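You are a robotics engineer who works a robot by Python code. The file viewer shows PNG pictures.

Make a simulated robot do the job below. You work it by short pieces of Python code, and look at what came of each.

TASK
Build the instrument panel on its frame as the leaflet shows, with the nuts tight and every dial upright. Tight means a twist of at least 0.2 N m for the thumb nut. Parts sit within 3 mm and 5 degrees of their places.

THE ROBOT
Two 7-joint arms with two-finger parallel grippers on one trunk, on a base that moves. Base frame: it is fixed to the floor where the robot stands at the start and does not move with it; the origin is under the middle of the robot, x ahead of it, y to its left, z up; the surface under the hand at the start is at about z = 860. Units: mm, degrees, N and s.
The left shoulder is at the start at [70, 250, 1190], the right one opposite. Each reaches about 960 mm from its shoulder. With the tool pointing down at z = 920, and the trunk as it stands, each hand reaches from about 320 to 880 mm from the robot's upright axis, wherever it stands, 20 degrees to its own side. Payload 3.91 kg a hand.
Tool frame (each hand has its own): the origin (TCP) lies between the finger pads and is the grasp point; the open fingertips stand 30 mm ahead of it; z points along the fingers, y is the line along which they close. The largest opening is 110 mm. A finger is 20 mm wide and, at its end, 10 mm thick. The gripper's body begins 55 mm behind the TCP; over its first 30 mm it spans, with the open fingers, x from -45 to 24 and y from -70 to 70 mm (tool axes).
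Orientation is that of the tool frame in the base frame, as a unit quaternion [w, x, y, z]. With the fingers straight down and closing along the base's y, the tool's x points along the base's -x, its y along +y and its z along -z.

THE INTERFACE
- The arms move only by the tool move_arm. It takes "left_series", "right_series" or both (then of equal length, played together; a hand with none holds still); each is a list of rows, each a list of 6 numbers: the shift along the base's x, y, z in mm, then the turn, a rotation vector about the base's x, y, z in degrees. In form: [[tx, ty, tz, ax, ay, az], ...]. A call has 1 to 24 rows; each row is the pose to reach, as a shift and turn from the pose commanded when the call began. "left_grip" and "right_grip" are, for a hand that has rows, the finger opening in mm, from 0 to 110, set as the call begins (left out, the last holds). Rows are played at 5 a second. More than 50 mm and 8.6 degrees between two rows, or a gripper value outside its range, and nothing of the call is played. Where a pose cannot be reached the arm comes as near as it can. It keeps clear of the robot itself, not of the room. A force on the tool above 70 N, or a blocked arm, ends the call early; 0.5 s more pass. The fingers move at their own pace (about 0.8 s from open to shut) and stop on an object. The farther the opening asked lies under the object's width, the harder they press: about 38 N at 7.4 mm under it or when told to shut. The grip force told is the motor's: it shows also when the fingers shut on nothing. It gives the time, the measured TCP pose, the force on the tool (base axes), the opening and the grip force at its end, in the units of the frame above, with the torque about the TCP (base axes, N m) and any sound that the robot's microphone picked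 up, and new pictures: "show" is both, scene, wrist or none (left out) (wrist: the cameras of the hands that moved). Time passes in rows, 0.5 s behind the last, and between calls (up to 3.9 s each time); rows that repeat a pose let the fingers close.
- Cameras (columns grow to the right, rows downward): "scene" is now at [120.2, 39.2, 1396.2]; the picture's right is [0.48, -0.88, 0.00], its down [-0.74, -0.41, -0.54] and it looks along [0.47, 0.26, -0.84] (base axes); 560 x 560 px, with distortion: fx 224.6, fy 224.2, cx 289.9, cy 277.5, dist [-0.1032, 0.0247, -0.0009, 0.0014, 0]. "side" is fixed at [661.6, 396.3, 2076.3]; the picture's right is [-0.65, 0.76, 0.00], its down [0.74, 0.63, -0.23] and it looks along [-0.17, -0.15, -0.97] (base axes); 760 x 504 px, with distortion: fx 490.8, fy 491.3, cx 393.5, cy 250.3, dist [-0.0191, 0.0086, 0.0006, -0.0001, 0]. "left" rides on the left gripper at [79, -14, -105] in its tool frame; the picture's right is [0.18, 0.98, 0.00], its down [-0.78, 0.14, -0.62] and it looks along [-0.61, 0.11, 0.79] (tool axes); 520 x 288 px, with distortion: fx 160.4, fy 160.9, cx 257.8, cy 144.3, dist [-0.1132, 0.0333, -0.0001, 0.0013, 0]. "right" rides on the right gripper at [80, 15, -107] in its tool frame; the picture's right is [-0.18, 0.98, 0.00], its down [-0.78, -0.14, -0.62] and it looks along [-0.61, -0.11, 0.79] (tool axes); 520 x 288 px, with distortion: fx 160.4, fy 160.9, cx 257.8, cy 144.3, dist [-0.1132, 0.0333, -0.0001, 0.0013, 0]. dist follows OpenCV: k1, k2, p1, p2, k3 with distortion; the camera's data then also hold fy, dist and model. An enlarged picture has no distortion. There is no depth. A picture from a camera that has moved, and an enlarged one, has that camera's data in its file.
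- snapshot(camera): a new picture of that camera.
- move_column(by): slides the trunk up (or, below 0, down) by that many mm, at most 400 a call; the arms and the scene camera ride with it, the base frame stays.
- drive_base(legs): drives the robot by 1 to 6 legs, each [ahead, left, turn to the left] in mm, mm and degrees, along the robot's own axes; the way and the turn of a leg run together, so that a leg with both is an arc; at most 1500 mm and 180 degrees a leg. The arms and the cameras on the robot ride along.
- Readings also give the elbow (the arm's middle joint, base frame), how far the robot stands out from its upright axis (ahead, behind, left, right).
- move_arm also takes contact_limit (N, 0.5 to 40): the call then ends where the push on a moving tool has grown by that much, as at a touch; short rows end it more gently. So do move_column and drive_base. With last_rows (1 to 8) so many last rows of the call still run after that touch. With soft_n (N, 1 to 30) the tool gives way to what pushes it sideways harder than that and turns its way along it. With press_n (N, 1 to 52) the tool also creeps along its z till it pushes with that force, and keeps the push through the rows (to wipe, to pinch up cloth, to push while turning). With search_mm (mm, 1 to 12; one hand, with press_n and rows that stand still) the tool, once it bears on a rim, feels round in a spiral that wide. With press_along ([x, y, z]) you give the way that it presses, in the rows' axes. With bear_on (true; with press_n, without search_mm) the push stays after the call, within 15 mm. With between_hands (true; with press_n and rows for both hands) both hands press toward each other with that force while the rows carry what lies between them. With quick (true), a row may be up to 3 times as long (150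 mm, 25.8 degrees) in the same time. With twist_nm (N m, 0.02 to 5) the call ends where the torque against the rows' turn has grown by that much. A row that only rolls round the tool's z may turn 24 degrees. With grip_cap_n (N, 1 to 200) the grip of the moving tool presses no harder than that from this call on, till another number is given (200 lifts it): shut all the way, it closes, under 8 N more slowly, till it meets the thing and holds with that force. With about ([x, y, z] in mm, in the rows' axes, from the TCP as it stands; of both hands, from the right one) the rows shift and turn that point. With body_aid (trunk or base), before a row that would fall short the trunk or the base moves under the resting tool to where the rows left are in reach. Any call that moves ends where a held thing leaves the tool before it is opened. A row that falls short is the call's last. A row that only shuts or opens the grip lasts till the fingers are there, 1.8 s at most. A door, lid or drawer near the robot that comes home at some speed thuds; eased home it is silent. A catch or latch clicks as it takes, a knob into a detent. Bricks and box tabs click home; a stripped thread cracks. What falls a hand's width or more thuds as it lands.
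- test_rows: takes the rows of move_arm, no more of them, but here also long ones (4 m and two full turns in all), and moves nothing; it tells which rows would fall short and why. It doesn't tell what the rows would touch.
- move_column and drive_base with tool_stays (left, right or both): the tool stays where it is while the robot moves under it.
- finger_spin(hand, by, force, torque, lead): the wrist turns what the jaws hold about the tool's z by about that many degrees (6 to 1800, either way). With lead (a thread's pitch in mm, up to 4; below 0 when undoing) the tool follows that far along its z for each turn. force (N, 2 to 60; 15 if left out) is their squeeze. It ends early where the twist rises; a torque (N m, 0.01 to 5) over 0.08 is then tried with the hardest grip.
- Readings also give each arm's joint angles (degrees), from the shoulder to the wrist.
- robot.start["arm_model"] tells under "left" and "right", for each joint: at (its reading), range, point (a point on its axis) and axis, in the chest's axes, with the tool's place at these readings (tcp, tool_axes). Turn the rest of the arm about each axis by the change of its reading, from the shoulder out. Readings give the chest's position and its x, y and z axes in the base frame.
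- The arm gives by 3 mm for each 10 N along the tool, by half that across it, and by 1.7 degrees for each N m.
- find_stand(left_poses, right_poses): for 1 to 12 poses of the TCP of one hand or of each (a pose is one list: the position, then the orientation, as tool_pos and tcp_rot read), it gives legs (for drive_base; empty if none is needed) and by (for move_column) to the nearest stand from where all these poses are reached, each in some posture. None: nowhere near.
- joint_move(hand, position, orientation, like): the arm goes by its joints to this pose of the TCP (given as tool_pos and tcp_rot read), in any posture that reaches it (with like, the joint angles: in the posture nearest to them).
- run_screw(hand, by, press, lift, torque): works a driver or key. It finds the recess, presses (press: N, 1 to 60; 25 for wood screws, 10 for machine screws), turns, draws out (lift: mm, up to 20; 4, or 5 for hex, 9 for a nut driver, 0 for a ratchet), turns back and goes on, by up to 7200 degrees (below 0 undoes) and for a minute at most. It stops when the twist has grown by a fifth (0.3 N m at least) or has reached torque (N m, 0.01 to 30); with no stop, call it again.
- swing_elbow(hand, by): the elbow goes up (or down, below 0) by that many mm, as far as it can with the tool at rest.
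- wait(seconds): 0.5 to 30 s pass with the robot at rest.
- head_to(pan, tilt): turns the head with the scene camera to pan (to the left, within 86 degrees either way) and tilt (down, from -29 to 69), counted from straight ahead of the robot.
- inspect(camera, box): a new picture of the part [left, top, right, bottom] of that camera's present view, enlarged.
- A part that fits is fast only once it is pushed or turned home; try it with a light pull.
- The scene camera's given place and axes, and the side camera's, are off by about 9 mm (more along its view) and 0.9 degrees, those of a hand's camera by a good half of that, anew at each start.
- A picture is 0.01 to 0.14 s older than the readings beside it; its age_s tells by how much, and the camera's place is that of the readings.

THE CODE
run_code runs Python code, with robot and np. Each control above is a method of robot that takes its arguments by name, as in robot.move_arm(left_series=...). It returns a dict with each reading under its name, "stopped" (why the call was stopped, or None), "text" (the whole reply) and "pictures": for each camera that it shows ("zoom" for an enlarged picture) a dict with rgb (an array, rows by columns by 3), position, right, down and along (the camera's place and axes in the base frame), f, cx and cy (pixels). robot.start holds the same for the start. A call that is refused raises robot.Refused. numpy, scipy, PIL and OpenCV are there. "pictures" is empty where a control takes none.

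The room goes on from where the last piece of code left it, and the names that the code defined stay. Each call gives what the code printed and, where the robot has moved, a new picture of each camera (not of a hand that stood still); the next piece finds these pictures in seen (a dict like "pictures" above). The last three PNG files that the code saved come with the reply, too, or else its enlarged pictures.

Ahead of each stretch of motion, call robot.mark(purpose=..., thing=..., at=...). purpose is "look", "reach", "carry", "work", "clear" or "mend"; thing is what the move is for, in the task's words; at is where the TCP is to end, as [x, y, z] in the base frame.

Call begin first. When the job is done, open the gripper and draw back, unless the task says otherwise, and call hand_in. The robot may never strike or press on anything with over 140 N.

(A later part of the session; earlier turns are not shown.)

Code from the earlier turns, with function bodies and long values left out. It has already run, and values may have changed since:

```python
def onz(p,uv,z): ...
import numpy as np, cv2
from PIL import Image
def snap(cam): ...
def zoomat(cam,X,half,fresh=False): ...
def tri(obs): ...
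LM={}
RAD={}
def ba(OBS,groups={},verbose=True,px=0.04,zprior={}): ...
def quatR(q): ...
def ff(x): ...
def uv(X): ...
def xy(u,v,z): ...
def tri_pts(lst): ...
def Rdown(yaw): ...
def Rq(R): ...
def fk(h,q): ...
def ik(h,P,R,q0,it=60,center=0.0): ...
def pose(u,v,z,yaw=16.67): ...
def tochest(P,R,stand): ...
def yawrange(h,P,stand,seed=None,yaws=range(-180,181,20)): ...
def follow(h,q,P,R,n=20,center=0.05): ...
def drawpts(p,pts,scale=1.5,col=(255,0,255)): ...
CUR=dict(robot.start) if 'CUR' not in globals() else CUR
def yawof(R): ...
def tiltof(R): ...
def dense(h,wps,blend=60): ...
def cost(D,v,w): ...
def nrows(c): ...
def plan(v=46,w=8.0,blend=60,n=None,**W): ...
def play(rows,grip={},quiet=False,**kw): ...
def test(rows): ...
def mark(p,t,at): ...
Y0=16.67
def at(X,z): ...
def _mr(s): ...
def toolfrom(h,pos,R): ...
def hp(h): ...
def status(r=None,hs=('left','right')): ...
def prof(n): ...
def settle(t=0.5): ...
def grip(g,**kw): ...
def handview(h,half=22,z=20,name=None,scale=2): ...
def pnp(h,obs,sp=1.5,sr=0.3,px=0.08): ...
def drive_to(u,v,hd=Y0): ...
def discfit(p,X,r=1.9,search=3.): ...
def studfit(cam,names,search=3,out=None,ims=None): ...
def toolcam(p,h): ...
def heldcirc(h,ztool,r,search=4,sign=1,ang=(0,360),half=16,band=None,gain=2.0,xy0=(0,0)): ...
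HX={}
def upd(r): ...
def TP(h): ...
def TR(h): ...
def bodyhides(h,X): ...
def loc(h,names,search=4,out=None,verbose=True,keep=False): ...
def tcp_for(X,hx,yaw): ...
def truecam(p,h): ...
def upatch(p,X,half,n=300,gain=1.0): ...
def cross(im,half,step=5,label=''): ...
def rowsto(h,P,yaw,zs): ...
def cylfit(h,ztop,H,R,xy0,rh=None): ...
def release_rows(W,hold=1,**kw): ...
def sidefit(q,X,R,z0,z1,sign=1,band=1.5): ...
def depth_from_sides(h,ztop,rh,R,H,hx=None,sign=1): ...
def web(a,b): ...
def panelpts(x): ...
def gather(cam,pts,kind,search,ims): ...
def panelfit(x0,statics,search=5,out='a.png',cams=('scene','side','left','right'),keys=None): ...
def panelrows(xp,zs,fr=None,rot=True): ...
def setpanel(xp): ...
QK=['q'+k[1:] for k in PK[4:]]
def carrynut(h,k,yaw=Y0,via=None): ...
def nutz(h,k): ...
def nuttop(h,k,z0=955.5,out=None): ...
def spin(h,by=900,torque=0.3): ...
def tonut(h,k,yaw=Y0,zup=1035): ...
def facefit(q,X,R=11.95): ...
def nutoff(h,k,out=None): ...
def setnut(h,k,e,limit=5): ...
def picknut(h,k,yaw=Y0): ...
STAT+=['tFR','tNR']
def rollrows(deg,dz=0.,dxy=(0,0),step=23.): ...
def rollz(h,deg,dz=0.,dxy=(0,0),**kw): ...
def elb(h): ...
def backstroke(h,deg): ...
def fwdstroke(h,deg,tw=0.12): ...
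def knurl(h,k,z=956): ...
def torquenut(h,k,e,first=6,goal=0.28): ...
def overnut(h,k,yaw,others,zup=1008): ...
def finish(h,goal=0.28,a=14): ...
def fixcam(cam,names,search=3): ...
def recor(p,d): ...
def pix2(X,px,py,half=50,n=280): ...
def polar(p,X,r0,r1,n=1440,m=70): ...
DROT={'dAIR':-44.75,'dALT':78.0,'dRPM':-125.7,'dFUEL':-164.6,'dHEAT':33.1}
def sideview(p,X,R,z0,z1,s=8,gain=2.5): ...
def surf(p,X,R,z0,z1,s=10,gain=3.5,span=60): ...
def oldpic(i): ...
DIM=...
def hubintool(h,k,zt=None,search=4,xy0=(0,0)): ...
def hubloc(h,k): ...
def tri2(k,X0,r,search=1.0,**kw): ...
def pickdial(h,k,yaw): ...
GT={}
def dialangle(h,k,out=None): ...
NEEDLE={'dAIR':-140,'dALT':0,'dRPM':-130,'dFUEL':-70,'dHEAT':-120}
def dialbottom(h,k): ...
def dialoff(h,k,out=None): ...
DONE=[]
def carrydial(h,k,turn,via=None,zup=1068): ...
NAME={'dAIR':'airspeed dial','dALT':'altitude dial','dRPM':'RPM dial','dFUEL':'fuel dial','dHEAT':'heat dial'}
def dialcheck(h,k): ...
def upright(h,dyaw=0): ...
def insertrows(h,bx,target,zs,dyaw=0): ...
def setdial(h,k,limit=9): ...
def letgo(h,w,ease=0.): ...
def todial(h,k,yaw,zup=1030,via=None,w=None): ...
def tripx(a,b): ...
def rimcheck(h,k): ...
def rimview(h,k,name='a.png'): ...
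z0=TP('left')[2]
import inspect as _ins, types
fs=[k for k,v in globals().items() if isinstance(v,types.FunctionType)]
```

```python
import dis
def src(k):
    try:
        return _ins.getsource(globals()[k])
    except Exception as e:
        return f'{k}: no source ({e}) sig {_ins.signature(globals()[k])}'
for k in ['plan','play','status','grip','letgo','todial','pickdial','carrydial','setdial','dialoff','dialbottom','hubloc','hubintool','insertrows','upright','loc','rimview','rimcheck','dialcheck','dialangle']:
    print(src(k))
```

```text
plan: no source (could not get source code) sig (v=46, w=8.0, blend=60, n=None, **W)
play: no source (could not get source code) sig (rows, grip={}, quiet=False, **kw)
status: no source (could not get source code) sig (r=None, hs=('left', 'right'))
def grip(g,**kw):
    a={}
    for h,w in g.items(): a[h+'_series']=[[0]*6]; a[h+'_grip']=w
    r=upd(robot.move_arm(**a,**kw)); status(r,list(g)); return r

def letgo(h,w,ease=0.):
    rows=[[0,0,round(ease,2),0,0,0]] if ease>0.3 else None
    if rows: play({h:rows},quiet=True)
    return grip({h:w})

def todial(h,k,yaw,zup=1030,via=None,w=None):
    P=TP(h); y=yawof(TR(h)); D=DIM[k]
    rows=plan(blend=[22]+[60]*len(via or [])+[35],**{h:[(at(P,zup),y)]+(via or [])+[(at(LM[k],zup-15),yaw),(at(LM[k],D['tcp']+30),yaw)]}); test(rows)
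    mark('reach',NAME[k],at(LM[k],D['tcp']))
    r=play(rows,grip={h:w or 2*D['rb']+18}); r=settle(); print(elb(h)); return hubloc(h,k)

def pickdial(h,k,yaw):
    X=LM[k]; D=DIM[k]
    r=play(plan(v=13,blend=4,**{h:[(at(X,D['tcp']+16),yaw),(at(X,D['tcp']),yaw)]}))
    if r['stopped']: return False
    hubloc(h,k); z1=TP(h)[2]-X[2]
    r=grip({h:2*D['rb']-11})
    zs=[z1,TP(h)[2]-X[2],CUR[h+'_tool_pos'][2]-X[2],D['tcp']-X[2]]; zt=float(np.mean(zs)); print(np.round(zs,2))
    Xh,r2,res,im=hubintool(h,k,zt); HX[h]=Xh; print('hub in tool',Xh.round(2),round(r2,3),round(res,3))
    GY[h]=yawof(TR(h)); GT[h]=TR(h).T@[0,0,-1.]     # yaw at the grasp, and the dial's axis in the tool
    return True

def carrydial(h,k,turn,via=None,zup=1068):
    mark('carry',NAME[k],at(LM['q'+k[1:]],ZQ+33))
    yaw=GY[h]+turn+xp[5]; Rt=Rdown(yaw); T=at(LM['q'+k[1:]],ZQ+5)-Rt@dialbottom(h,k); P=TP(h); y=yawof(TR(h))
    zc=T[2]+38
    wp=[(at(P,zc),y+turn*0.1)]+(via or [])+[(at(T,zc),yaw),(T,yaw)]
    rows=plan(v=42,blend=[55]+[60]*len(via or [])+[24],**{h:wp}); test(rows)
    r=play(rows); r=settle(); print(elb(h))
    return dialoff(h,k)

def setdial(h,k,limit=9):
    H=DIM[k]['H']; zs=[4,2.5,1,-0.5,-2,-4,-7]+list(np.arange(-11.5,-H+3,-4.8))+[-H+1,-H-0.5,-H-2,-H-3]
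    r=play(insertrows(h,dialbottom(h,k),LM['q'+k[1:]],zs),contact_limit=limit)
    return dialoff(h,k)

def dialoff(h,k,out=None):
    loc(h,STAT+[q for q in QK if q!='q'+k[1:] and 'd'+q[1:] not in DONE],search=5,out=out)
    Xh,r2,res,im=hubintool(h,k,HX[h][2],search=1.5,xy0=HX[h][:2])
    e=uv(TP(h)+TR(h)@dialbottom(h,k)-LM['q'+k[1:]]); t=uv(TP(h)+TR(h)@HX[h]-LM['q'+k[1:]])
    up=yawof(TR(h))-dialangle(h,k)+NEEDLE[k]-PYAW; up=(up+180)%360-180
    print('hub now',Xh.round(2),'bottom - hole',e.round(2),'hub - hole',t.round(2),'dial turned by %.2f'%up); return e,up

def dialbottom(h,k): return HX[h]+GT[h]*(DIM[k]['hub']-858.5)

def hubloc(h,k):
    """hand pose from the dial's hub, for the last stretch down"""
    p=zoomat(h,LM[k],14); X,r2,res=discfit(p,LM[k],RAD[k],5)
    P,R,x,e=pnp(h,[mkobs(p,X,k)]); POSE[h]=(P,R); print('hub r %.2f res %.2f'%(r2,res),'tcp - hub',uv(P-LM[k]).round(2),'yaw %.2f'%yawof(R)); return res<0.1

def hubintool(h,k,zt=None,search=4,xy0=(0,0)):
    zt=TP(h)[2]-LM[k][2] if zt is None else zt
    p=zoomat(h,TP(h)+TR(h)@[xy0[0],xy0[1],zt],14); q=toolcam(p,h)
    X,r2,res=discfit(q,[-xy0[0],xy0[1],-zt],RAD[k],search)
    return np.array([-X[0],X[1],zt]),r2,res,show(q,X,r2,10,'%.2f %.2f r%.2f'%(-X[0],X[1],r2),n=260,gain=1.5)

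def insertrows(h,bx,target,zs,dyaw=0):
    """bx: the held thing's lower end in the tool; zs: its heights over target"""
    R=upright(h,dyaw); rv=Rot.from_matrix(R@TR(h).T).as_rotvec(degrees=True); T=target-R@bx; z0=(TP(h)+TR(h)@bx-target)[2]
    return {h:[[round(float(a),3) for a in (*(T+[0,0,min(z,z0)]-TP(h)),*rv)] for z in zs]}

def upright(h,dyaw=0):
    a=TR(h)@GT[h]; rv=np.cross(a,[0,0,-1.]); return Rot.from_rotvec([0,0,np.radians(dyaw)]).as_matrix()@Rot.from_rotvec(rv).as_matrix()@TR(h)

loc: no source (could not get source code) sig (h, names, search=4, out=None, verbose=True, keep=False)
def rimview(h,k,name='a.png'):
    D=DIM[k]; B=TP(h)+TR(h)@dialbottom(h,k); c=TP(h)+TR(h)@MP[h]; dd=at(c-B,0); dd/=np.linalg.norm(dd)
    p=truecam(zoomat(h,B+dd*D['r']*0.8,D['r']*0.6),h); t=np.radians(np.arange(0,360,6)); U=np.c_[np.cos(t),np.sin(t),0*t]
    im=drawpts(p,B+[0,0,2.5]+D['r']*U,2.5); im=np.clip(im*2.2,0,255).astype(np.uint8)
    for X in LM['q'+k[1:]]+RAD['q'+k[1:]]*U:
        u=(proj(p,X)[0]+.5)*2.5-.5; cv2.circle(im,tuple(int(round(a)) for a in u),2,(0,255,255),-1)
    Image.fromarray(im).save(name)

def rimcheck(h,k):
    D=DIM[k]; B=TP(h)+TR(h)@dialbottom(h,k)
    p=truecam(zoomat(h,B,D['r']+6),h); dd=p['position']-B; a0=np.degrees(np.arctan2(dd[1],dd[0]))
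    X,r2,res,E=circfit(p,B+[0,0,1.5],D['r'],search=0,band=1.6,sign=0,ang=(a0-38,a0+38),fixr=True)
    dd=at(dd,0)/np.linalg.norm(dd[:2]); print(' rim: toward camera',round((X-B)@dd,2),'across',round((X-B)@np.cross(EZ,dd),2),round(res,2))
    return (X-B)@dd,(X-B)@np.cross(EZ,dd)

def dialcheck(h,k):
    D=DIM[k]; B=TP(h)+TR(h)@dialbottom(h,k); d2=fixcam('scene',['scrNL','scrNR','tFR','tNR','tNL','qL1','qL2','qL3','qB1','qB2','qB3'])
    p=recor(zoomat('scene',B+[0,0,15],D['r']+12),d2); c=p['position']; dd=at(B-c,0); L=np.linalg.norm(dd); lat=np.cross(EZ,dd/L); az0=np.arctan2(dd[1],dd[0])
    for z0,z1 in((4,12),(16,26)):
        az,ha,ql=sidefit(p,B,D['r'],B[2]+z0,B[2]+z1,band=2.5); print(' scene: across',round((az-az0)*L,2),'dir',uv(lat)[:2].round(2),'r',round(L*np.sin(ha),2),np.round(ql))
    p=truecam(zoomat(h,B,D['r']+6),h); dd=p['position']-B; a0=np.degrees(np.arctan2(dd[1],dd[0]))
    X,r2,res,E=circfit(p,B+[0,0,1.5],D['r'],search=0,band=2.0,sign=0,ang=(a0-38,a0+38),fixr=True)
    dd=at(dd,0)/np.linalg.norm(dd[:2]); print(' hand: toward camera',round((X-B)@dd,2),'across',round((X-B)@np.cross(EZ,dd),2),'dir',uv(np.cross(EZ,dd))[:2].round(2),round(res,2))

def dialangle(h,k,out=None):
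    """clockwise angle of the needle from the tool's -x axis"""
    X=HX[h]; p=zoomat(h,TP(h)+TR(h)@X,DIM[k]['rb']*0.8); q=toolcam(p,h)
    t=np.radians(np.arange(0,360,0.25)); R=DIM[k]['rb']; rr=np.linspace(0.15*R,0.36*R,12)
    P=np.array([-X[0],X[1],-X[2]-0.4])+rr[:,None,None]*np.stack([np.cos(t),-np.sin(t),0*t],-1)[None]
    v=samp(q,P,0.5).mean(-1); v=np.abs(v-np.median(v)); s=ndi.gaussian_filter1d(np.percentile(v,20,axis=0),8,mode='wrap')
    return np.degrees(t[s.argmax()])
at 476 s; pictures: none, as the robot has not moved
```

```python
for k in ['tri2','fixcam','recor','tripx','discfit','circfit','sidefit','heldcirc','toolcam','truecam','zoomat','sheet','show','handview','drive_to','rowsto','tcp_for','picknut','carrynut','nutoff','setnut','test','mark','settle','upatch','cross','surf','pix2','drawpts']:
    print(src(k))
ps=snap('scene'); pd_=snap('side')
Image.fromarray(ps['rgb']).resize((1120,1120),Image.LANCZOS).save('a.png'); Image.fromarray(pd_['rgb']).resize((1520,1008),Image.LANCZOS).save('b.png')
status()
```

```text
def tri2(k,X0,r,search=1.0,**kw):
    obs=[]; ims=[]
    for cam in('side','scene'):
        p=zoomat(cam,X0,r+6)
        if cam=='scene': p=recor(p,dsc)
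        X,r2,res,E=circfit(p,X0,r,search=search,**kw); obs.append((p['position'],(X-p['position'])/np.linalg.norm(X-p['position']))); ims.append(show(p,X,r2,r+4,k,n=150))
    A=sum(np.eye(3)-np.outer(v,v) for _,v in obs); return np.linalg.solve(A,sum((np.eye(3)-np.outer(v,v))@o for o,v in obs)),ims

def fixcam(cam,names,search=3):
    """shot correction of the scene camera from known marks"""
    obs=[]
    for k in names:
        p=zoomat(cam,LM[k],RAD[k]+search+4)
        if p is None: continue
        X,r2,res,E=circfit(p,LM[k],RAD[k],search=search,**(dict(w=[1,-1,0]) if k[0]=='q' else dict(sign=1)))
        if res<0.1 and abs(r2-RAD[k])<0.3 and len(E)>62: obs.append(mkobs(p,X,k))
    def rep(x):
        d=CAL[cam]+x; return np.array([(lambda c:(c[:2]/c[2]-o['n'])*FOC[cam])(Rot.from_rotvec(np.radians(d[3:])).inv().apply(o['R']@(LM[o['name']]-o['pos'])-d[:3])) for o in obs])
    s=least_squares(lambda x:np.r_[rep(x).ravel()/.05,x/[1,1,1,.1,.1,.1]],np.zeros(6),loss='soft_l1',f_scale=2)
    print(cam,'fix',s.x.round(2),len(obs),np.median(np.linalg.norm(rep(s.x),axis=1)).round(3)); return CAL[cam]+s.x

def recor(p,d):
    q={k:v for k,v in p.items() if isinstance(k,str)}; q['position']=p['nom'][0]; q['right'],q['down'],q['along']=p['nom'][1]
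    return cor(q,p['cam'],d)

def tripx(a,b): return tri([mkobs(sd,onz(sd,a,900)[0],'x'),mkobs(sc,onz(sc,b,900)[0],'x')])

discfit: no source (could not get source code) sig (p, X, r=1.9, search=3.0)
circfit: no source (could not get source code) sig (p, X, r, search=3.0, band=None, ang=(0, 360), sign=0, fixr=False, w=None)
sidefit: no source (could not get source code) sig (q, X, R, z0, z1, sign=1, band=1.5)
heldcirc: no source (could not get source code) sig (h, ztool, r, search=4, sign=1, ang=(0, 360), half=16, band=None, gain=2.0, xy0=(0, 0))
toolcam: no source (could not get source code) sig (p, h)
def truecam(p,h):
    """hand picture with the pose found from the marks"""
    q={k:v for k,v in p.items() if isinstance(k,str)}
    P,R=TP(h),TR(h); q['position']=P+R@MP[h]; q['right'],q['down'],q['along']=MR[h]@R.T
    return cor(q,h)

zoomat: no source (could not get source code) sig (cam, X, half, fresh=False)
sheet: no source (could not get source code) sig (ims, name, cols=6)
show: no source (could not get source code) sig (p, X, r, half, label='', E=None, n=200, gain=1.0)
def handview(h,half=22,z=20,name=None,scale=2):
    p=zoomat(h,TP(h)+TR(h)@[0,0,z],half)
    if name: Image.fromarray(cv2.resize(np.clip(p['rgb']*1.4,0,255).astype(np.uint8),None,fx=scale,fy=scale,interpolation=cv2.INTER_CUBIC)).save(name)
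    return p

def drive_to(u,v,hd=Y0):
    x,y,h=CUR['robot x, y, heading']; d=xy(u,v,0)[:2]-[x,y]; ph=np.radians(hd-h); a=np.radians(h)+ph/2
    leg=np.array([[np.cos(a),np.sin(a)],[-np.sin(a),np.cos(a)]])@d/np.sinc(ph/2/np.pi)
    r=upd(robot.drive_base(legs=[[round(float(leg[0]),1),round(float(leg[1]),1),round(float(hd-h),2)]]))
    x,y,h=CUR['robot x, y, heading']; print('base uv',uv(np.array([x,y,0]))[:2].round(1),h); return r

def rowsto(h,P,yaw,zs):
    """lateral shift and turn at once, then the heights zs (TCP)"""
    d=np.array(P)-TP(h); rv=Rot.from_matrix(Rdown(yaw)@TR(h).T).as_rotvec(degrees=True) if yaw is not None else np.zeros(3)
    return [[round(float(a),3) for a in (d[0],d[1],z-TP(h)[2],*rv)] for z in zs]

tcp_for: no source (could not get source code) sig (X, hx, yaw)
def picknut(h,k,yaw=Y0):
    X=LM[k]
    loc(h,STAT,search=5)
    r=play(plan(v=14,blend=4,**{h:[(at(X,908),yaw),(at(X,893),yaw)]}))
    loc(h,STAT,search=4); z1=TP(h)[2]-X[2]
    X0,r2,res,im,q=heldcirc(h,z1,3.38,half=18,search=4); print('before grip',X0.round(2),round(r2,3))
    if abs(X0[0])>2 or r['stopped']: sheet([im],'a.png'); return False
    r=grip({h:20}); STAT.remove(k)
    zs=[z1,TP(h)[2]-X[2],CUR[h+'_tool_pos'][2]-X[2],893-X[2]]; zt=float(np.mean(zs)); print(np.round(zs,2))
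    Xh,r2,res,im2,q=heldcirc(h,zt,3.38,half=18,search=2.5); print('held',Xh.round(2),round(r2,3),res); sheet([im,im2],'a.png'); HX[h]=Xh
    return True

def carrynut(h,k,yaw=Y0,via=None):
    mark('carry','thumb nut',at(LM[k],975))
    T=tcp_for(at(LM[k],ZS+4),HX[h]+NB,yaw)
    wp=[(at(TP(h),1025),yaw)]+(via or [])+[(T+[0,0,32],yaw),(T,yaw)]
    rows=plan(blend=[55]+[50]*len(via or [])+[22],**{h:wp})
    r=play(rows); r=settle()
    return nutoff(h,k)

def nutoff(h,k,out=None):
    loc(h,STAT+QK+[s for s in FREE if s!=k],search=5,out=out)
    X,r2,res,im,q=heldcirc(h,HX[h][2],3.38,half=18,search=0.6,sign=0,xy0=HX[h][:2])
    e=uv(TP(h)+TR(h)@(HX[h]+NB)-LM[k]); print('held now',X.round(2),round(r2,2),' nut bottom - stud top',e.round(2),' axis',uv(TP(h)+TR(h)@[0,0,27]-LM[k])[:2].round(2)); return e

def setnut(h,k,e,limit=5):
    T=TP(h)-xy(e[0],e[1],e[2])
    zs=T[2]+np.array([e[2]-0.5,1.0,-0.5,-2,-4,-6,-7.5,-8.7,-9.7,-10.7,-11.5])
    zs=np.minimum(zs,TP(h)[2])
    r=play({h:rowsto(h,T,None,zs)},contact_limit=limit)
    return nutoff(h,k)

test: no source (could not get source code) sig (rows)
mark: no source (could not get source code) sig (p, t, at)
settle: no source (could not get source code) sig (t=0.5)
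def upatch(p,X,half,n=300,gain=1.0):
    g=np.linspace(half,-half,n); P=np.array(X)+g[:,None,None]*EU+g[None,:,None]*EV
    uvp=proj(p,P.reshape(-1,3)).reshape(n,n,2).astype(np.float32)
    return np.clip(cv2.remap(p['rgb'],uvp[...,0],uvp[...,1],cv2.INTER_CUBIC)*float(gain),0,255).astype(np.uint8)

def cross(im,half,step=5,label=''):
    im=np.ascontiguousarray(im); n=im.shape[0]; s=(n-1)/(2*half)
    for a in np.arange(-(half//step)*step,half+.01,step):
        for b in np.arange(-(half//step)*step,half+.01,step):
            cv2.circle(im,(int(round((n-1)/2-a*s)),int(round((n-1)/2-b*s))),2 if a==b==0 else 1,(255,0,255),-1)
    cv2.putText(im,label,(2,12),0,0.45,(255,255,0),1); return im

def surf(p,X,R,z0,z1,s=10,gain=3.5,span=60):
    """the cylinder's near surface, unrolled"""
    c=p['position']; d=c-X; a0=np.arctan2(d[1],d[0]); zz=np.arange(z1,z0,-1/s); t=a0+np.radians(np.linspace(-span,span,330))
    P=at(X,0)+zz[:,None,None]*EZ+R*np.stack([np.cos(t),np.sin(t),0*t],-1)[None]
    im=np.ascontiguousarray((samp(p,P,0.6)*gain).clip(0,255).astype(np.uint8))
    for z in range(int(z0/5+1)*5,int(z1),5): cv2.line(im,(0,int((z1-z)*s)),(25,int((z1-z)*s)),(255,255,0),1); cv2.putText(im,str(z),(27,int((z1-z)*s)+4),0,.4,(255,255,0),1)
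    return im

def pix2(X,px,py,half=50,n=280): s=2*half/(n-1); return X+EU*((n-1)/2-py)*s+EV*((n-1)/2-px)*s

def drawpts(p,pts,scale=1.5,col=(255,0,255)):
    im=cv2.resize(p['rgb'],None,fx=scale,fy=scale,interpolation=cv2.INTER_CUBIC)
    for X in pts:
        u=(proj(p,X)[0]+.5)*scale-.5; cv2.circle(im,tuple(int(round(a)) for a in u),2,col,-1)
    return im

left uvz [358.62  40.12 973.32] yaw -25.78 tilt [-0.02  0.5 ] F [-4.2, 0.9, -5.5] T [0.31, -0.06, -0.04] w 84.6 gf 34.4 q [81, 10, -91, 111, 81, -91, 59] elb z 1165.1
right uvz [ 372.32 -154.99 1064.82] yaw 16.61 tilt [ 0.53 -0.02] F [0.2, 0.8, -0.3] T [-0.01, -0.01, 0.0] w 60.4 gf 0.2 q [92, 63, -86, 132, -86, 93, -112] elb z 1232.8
at 476 s; pictures: a.png, b.png
```

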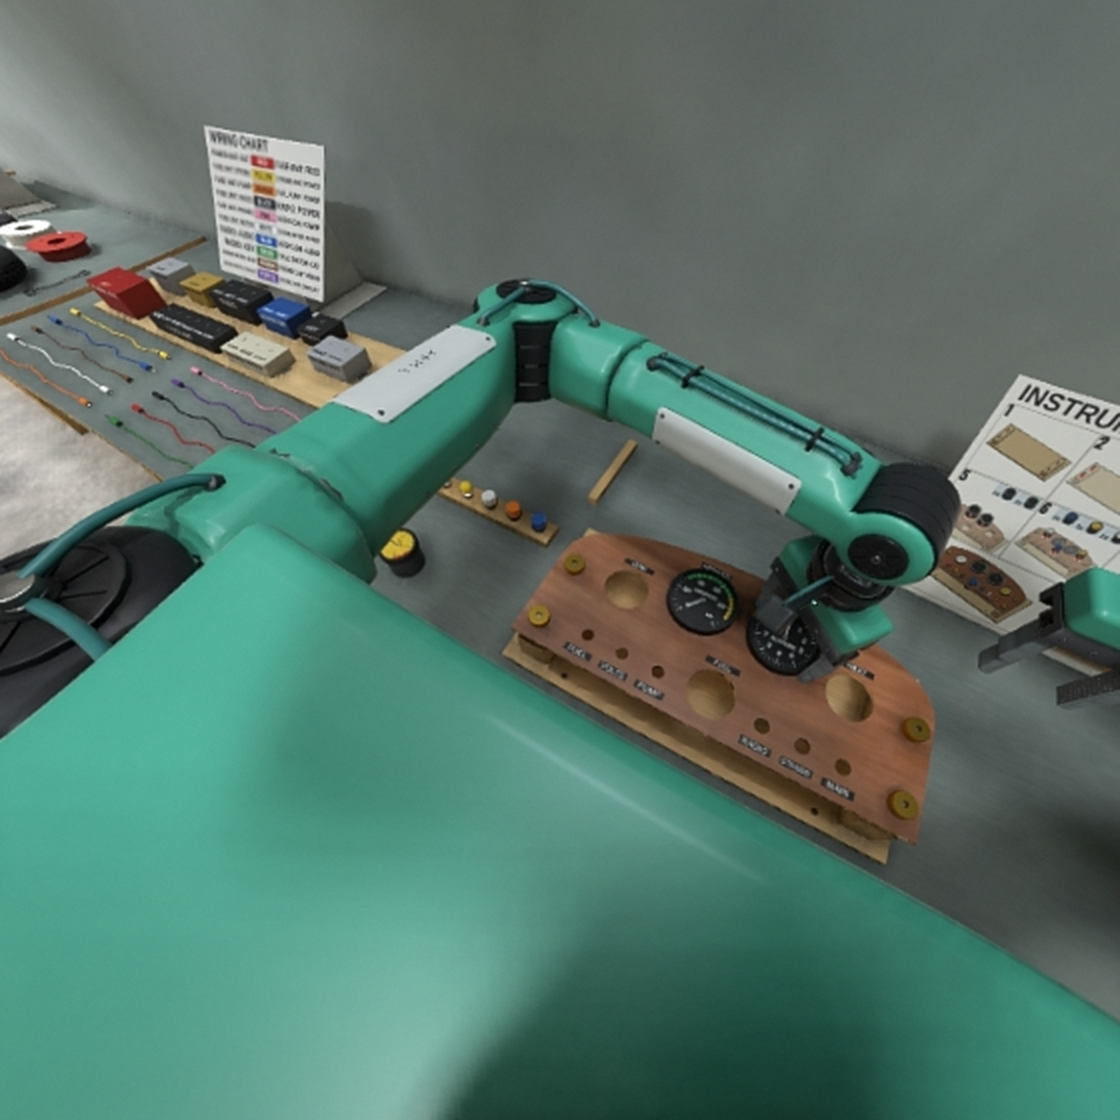

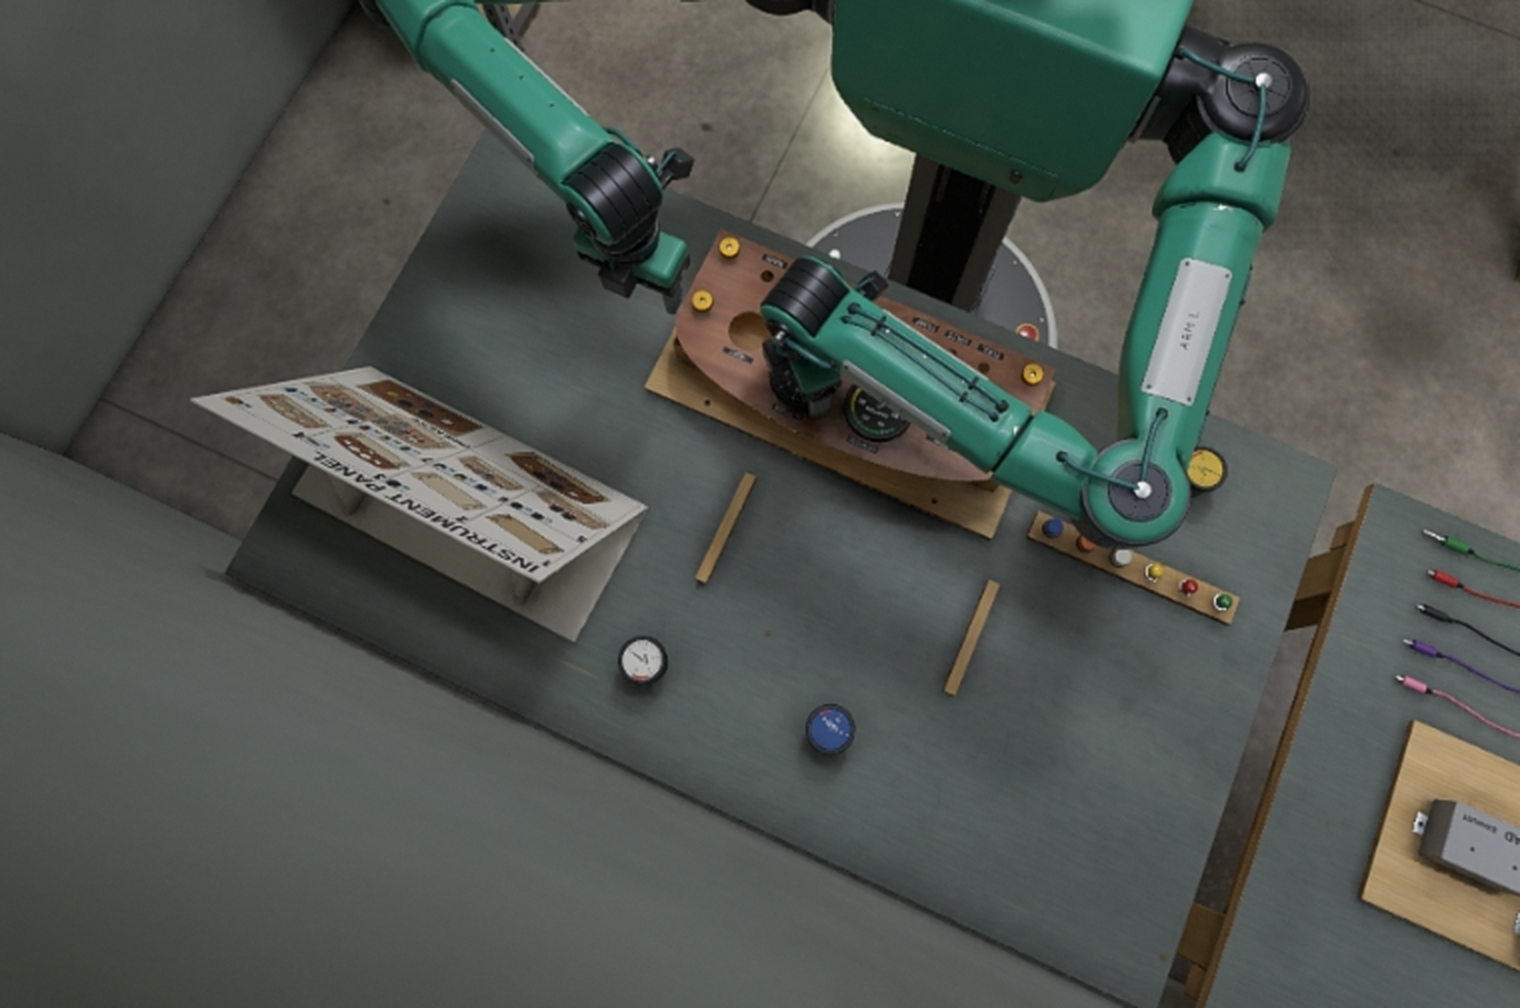

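```python
h='left'
mark('clear','altitude dial',at(TP(h),1002))
r=grip({h:100}); DONE.append('dALT')
y=yawof(TR(h)); P=TP(h)
X=LM['dAIR']
mark('reach','airspeed dial',at(X,972.7))
rows=plan(v=30,blend=12,**{h:[(at(P,1004),y),(at(X,1004),y),(at(X,989),y)]}); test(rows)
r=play(rows); r=settle()
loc(h,STAT+[q for q in QK if 'd'+q[1:] not in DONE],search=5)
print(uv(TP(h)-X))
p=zoomat(h,X,14); Xh,r2,res=discfit(truecam(p,h),X,RAD['dAIR'],3); print(uv(Xh),r2,res)
handview(h,70,25,'a.png',1.5)
```

```text
left joints allow a turn about the tool's z of: [230.0, -120.0]
left uvz [359.03  39.59 971.25] yaw -25.63 tilt [0.16 0.67] F [0.0, 0.4, -0.1] T [0.02, 0.01, -0.01] w 99.9 gf 0.0 q [81, 10, -91, 111, 82, -91, 59] elb z 1165.1
every row is in reach
left joints allow a turn about the tool's z of: [220.0, -120.0]
left uvz [357.18 140.15 992.86] yaw -25.74 tilt [-0.14 -0.38] F [-0.1, -1.4, 0.1] T [0.02, 0.01, -0.01] w 99.9 gf 0.0 q [82, 25, -89, 124, 82, -91, 56] elb z 1177.4
left true uvz [357.33 140.85 993.23] yaw -25.80 tilt [-0.22 -0.24] corr [-0.07  0.95  0.43 -0.09  0.13 -0.08] maxres 0.06 ['tFR', 'tNR', 'qB1', 'qB2', 'qB3', 'qHEAT', 'qFUEL']
[ 0.17853545 -0.18455782 43.99306713]
[357.17500931 141.3350423  949.23440674] 3.30731918260342 0.020951985013310193
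at 479 s; pictures: scene, left, side, a.png
```

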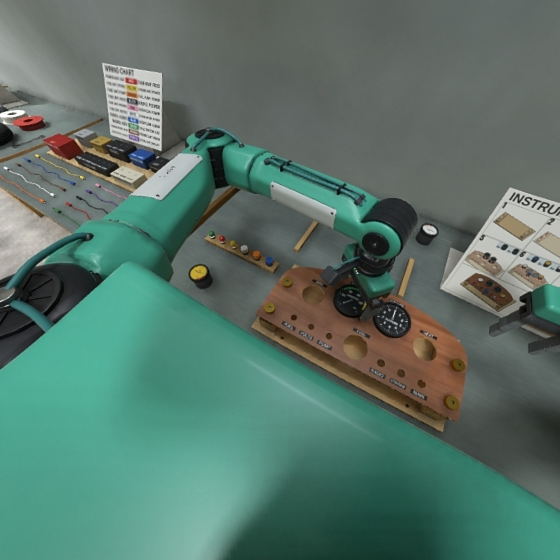

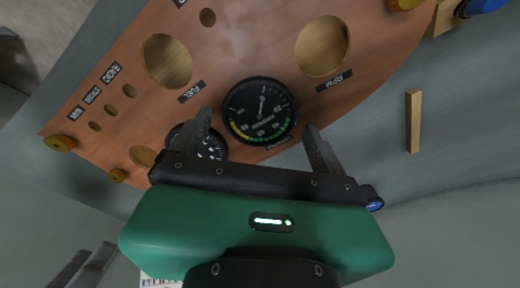

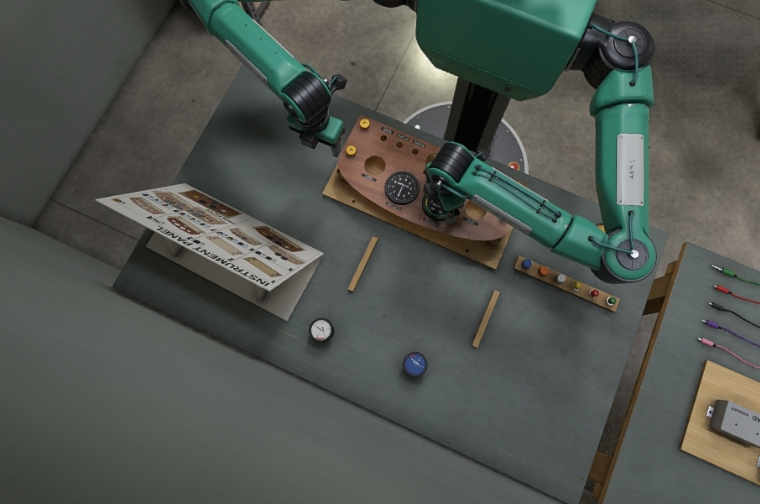

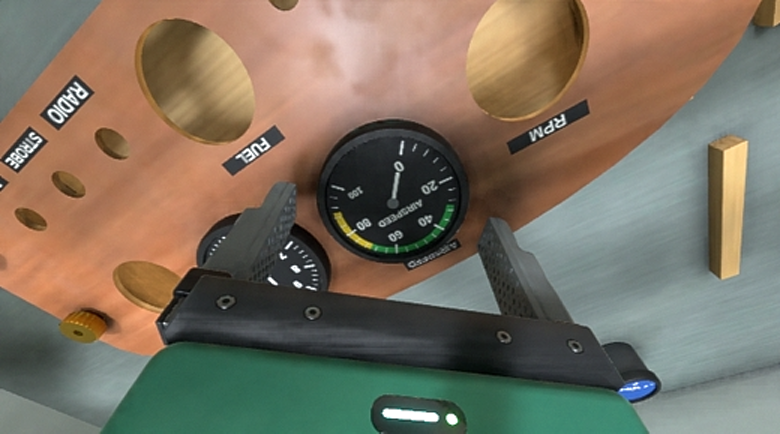

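```python
X=LM['dAIR']=at(Xh,949.23); y=yawof(TR(h))
r=play(plan(v=12,blend=3,**{h:[(at(X,973.0),y)]}),contact_limit=10)
names=STAT+[q for q in QK if 'd'+q[1:] not in DONE]
loc(h,names,search=4)
r=grip({h:75}); r=settle()
loc(h,names,search=4); z0=TP(h)[2]
mark('work','airspeed dial',at(X,975))
r=play({h:[[0,0,1.2,0,0,0],[0,0,2.5,0,0,0],[0,0,2.5,0,0,0]]})
loc(h,names,search=4); print('rose',TP(h)[2]-z0)
p=zoomat(h,X,14); Xh2,r2,res=discfit(truecam(p,h),X,RAD['dAIR'],3); print(uv(Xh2),r2,res)
```

```text
left joints allow a turn about the tool's z of: [230.0, -120.0]
left uvz [356.55 140.7  972.04] yaw -25.70 tilt [-0.14 -0.28] F [0.5, -0.2, 0.3] T [-0.01, -0.01, -0.06] w 99.9 gf 0.2 q [81, 25, -91, 123, 80, -90, 56] elb z 1164.1
left true uvz [356.62 141.59 973.09] yaw -25.80 tilt [-0.18 -0.22] corr [-0.03  1.07  1.13 -0.03  0.06 -0.1 ] maxres 0.09 ['tFR', 'tNR', 'qB1', 'qB2', 'qB3', 'qHEAT', 'qFUEL']
left joints allow a turn about the tool's z of: [230.0, -120.0] | heard: snap
left uvz [357.62 140.7  971.51] yaw -25.66 tilt [-0.06 -0.28] F [2.4, 1.7, 0.7] T [0.07, 0.04, 0.05] w 84.5 gf 37.3 q [81, 25, -91, 123, 80, -90, 56] elb z 1166.5
left true uvz [356.96 141.68 972.16] yaw -25.69 tilt [-0.35 -0.2 ] corr [-0.75  1.32  0.65 -0.29  0.1  -0.03] maxres 0.09 ['tFR', 'tNR', 'qL3', 'qB1', 'qB2', 'qB3']
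left joints allow a turn about the tool's z of: [220.0, -120.0]
left uvz [357.65 140.61 971.58] yaw -25.65 tilt [-0.05 -0.26] F [1.7, 0.5, -6.4] T [-0.08, 0.24, -0.3] w 84.5 gf 37.0 q [81, 25, -91, 123, 80, -90, 56] elb z 1166.5
left true uvz [357.22 141.94 972.76] yaw -25.74 tilt [-0.23 -0.13] corr [-0.53  1.6   1.29 -0.18  0.13 -0.09] maxres 0.04 ['tFR', 'tNR', 'qB1', 'qB2', 'qB3']
rose 0.5955009962377744
[357.62592983 141.52504164 949.23      ] 3.300602587169791 0.01762404751250024
at 482 s; pictures: scene, left, side, 1845_zoom.png, 1846_zoom.png, 1847_zoom.png
```

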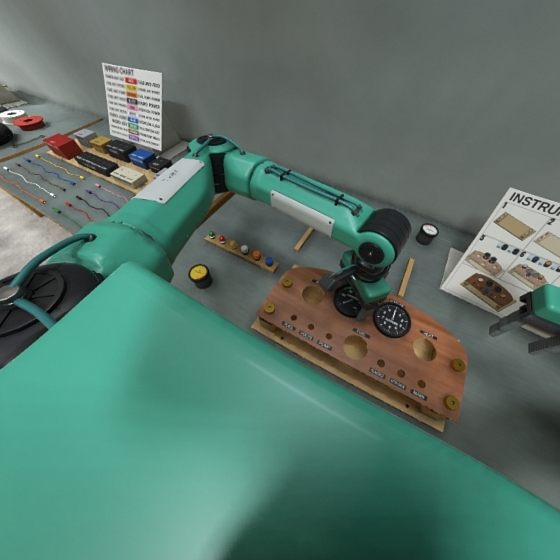

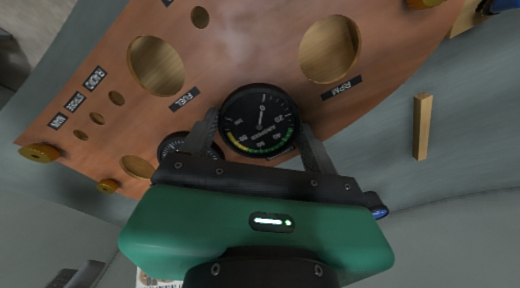

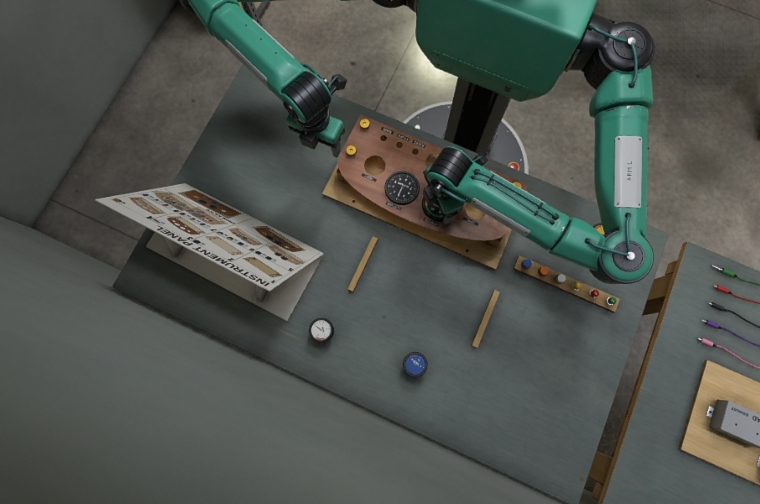

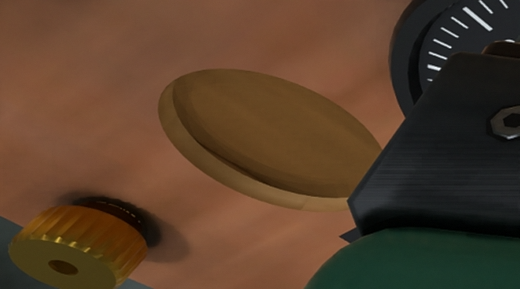

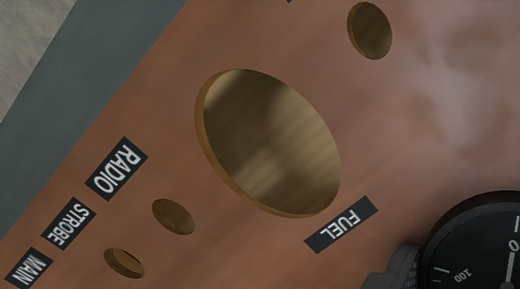

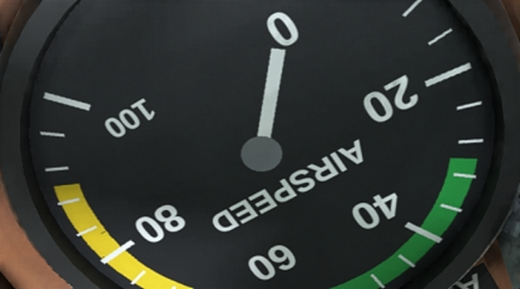

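```python
sd=snap('side'); sc=snap('scene')
print(tripx((270,291.5),(510.5,187.5)))
X=tripx((270,291.5),(510.5,187.5)); X=X[0] if isinstance(X,tuple) else X; print(uv(X))
print(uv(onz(sd,(324,253.5),860)[0]),uv(onz(sd,(288,320),860)[0]))
print(CUR['chest position'],CUR['chest axes'],CUR['robot x, y, heading'],CUR['trunk travel left (down, up)'])
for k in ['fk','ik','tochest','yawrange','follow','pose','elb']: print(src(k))
print(robot.start['arm_model']['left'])
```

```text
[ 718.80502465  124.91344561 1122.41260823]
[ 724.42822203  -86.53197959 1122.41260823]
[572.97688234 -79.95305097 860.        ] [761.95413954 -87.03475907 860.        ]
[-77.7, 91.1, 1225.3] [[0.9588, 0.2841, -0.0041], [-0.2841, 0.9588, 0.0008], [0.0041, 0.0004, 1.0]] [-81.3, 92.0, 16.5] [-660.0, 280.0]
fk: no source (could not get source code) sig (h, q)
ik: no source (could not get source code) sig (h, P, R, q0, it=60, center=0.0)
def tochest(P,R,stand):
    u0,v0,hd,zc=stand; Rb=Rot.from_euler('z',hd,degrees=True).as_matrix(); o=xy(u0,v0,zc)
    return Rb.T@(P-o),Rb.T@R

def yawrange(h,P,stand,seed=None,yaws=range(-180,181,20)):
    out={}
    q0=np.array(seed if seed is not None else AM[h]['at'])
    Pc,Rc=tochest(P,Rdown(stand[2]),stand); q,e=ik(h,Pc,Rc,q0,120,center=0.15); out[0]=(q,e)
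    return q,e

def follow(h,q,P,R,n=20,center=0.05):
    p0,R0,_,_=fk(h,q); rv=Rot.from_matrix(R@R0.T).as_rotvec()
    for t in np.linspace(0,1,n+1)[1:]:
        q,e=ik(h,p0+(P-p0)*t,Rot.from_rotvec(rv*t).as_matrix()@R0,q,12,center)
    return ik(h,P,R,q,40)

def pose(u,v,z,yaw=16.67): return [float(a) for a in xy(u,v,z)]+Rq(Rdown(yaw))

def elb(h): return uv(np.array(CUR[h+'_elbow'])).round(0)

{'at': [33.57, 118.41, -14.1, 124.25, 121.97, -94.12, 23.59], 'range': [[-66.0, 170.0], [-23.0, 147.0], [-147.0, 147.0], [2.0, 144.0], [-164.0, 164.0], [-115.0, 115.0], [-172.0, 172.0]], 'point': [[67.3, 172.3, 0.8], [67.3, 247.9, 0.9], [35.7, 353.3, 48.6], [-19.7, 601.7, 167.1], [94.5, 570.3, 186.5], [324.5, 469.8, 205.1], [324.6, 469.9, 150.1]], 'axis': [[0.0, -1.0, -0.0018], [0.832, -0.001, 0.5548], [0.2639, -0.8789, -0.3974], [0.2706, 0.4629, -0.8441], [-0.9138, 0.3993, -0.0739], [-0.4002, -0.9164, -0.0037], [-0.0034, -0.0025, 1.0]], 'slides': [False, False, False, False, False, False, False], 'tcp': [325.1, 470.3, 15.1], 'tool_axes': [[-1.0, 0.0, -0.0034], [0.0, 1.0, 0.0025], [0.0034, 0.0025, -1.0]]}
at 482 s; pictures: none, as the robot has not moved
```

```python
print(CUR["right joints allow a turn about the tool's z of"])
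o=fk('right',np.array(CUR['right_joint angles'])); print([np.shape(a) for a in o])
def chest(): return np.array(CUR['chest position']),np.array(CUR['chest axes']).T
def armpts(h,q):
    o,Rc=chest(); p,R,A,B=fk(h,q); pts=A if np.abs(A).max()>5 else B
    return np.array([uv(o+Rc@a) for a in list(pts)+[p]])
print(armpts('right',np.array(CUR['right_joint angles'])).round(0), elb('right'))
def sim(h,wps,q=None):
    o,Rc=chest(); q=np.array(CUR[h+'_joint angles'],float) if q is None else q; out=[]
    for P,y in wps:
        q,e=follow(h,q,Rc.T@(P-o),Rc.T@Rdown(y),center=0.0); out.append(q); A=armpts(h,q)
        print(h,uv(P).round(0),'yaw',round(y-Y0),'q',q.round(0),'e',np.round(e,1),'elbow',A[3].round(0),'wrist',A[5].round(0))
    return out
qr=sim('right',[(xy(560,30,1040),Y0+5.7),(at(LM['dRPM'],1015),Y0+5.7),(at(LM['dRPM'],932),Y0+5.7),(xy(680,60,1040),Y0-10),(xy(500,150,1040),Y0-65),(at(LM['qRPM'],1018),Y0-120),(at(LM['qRPM'],972),Y0-120)])
ql=sim('left',[(xy(550,200,1030),Y0+10),(at(LM['dFUEL'],1015),Y0+60),(at(LM['dFUEL'],932),Y0+60),(xy(500,170,1056),Y0-20),(at(LM['qFUEL'],1018),Y0-105),(at(LM['qFUEL'],972),Y0-105),(xy(280,320,1030),Y0-100),(at(LM['dHEAT'],1015),Y0-93),(at(LM['dHEAT'],932),Y0-93),(xy(330,250,1056),Y0-75),(at(LM['qHEAT'],972),Y0-60)])
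```

```text
[280.0, -60.0]
[(3,), (3, 3), (7, 3), (7, 3)]
[[  18.  -67. 1225.]
 [  18. -143. 1225.]
 [  71. -250. 1226.]
 [ 213. -492. 1232.]
 [ 276. -390. 1241.]
 [ 370. -157. 1257.]
 [ 370. -157. 1202.]
 [ 370. -155. 1067.]] [ 211. -490. 1235.]
right [ 560.   30. 1040.] yaw 6 q [  90.   25.  -89.   91.  -90.   91. -120.] e 0.0 elbow [ 388. -298. 1223.] wrist [ 560.   30. 1230.]
right [ 750.    6. 1015.] yaw 6 q [  88.    5.  -90.   34.  -91.   89. -156.] e 0.0 elbow [ 418. -158. 1213.] wrist [ 750.    6. 1205.]
right [750.   6. 932.] yaw 6 q [  82.    3.  -91.   30.  -93.   83. -158.] e 0.0 elbow [ 415. -144. 1170.] wrist [ 750.    6. 1122.]
right [ 680.   60. 1040.] yaw -10 q [  90.   11.  -89.   58.  -91.   91. -123.] e 0.0 elbow [ 415. -199. 1225.] wrist [ 680.   60. 1230.]
right [ 500.  150. 1040.] yaw -65 q [ 90.  12. -89.  92. -90.  91. -35.] e 0.0 elbow [ 413. -210. 1222.] wrist [ 500.  150. 1230.]
right [ 330.  228. 1018.] yaw -120 q [ 87.   1. -90. 108. -93.  91.  47.] e 0.0 elbow [ 418. -132. 1205.] wrist [ 330.  228. 1208.]
right [330. 228. 972.] yaw -120 q [ 84.   1. -94. 107. -97.  88.  46.] e 0.0 elbow [ 416. -132. 1180.] wrist [ 330.  228. 1162.]
left [ 550.  200. 1030.] yaw 10 q [ 85.  28. -85.  94.  86. -93.  76.] e 0.0 elbow [ 381.  529. 1199.] wrist [ 550.  200. 1220.]
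left [ 731.  242. 1015.] yaw 60 q [ 86.  14. -84.  47.  84. -91.  94.] e 0.0 elbow [ 413.  431. 1201.] wrist [ 731.  242. 1205.]
left [731. 242. 932.] yaw 60 q [ 80.  12. -86.  44.  82. -84.  92.] e 0.0 elbow [ 409.  422. 1160.] wrist [ 731.  242. 1122.]
left [ 500.  170. 1056.] yaw -20 q [ 88.  27. -84. 102.  89. -95.  55.] e 0.0 elbow [ 385.  521. 1214.] wrist [ 500.  170. 1246.]
left [ 260.   91. 1018.] yaw -105 q [ 85.  13. -89. 131.  86. -93.  12.] e 0.0 elbow [ 412.  428. 1190.] wrist [ 260.   91. 1208.]
left [260.  91. 972.] yaw -105 q [ 81.  14. -94. 130.  79. -91.  12.] e 0.0 elbow [ 408.  431. 1162.] wrist [ 260.   91. 1162.]
left [ 280.  320. 1030.] yaw -100 q [ 87.  59. -89. 144.  89. -90. -13.] e 19.3 elbow [ 244.  689. 1217.] wrist [ 295.  322. 1220.]
left [ 250.  541. 1015.] yaw -93 q [ 85. 104. -90. 141.  87. -86. -55.] e 0.0 elbow [ -54.  751. 1233.] wrist [ 250.  541. 1205.]
left [250. 541. 932.] yaw -93 q [  78.  100. -101.  138.   74.  -73.  -53.] e 0.0 elbow [ -32.  754. 1234.] wrist [ 250.  541. 1122.]
left [ 330.  250. 1056.] yaw -75 q [ 92.  44. -88. 136.  93. -91.  17.] e 0.0 elbow [ 321.  620. 1238.] wrist [ 330.  250. 1246.]
left [330. -46. 972.] yaw -60 q [ 84.  -3. -95. 103.  83. -87.  47.] e 0.0 elbow [ 416.  314. 1184.] wrist [ 330.  -46. 1162.]
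at 482 s; pictures: none, as the robot has not moved
```

```python
mark('clear','airspeed dial',at(TP('left'),1010))
r=grip({'left':100})
PL=TP('left'); yl=yawof(TR('left')); yF=Y0+60; yR=Y0+5.7
XF=LM['dFUEL']; XR=LM['dRPM']
r1=plan(blend=[18,60,35],left=[(at(PL,1022),yl),(xy(540,250,1025),Y0+10),(at(XF,1015),yF),(at(XF,962),yF)])
n=len(r1['left']); print(n)
r2=plan(blend=[60,50,30],n=n,right=[(xy(540,-20,1050),Y0+3),(xy(690,25,1035),yR),(at(XR,1015),yR),(at(XR,962),yR)])
rows={**r1,**r2}; print(len(r2['right'])); test(rows)
for a,b in zip(rows['left'],rows['right']): print(uv(PL+a[:3]).round(0),round(a[5]),uv(TP('right')+b[:3]).round(0))
```

```text
left joints allow a turn about the tool's z of: [220.0, -120.0]
left uvz [356.57 140.39 972.81] yaw -25.70 tilt [-0.19 -0.18] F [-0.4, 0.3, -0.4] T [-0.03, 0.01, 0.0] w 100.5 gf 0.0 q [81, 25, -91, 123, 80, -90, 56] elb z 1166.5
18
18
every row is in reach
[357. 140. 987.] 0 [ 380. -149. 1064.]
[ 360.  143. 1017.] 1 [ 398. -134. 1062.]
[ 387.  159. 1022.] 9 [ 423. -115. 1060.]
[ 414.  175. 1023.] 16 [ 447.  -95. 1058.]
[ 441.  191. 1023.] 24 [ 472.  -75. 1056.]
[ 467.  207. 1024.] 32 [ 497.  -55. 1054.]
[ 494.  222. 1024.] 39 [ 523.  -36. 1051.]
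[ 521.  235. 1024.] 47 [ 551.  -21. 1049.]
[ 549.  243. 1024.] 55 [ 580.   -9. 1046.]
[ 578.  247. 1023.] 62 [ 610.    1. 1043.]
[ 607.  247. 1022.] 70 [ 640.   10. 1040.]
[ 636.  246. 1020.] 77 [ 671.   17. 1036.]
[ 665.  245. 1018.] 85 [ 702.   19. 1030.]
[ 694.  244. 1017.] 93 [ 732.   12. 1020.]
[ 723.  243. 1007.] 100 [749.   6. 996.]
[731. 242. 980.] 102 [750.   6. 975.]
[731. 242. 965.] 102 [750.   6. 965.]
[731. 242. 962.] 102 [750.   6. 962.]
at 484 s; pictures: scene, left, side
```

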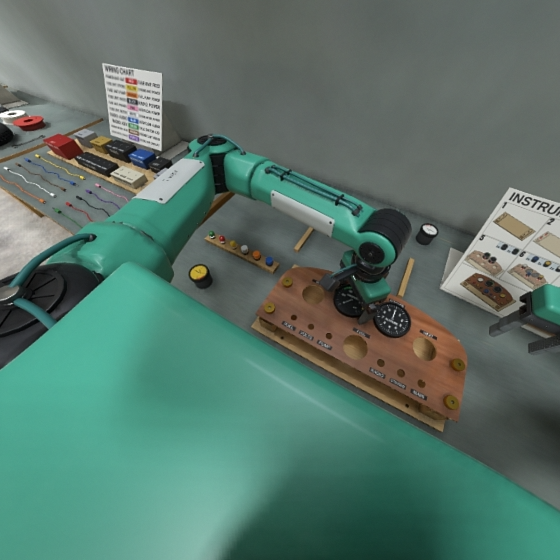

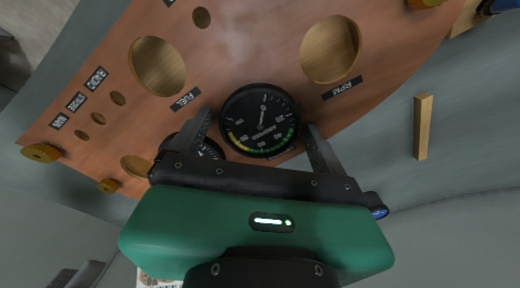

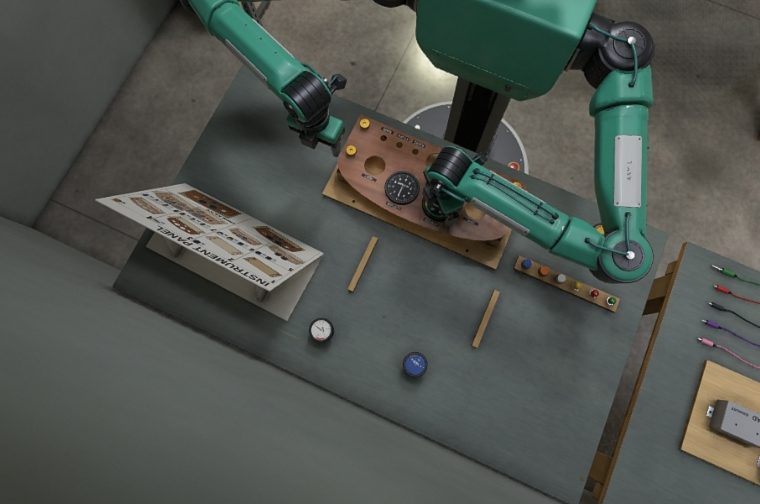

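```python
mark('reach','RPM dial and fuel dial',at(XR,932))
r=play(rows,grip={'right':76}); r=settle(); print(elb('left'),elb('right'))
print(hubloc('right','dRPM'),hubloc('left','dFUEL'))
handview('right',50,53,'a.png',1.3); handview('left',50,53,'b.png',1.3)
Image.fromarray(cv2.resize(zoomat('side',xy(680,-40,1050),170)['rgb'],None,fx=1.4,fy=1.4)).save('c.png')
```

```text
left joints allow a turn about the tool's z of: [260.0, -80.0] | right joints allow a turn about the tool's z of: [330.0, -10.0]
left uvz [733.45 241.83 963.96] yaw 76.81 tilt [0.05 0.14] F [-0.3, -0.2, 0.1] T [-0.02, -0.02, 0.01] w 100.5 gf 0.0 q [82, 13, -84, 48, 82, -88, 94] elb z 1177.1
right uvz [748.85  10.45 963.36] yaw 22.59 tilt [-0.11 -0.14] F [-0.9, -0.3, 0.5] T [0.02, -0.02, 0.0] w 76.4 gf 0.1 q [85, 5, -90, 35, -93, 85, -156] elb z 1187.0
[ 409.  431. 1176.] [ 414. -156. 1187.]
hub r 2.09 res 0.02 tcp - hub [-0.38  3.35 55.33] yaw 22.52
hub r 2.09 res 0.02 tcp - hub [ 1.55 -0.88 56.24] yaw 76.79
True True
at 489 s; pictures: scene, right, left, side, a.png, b.png, c.png
```

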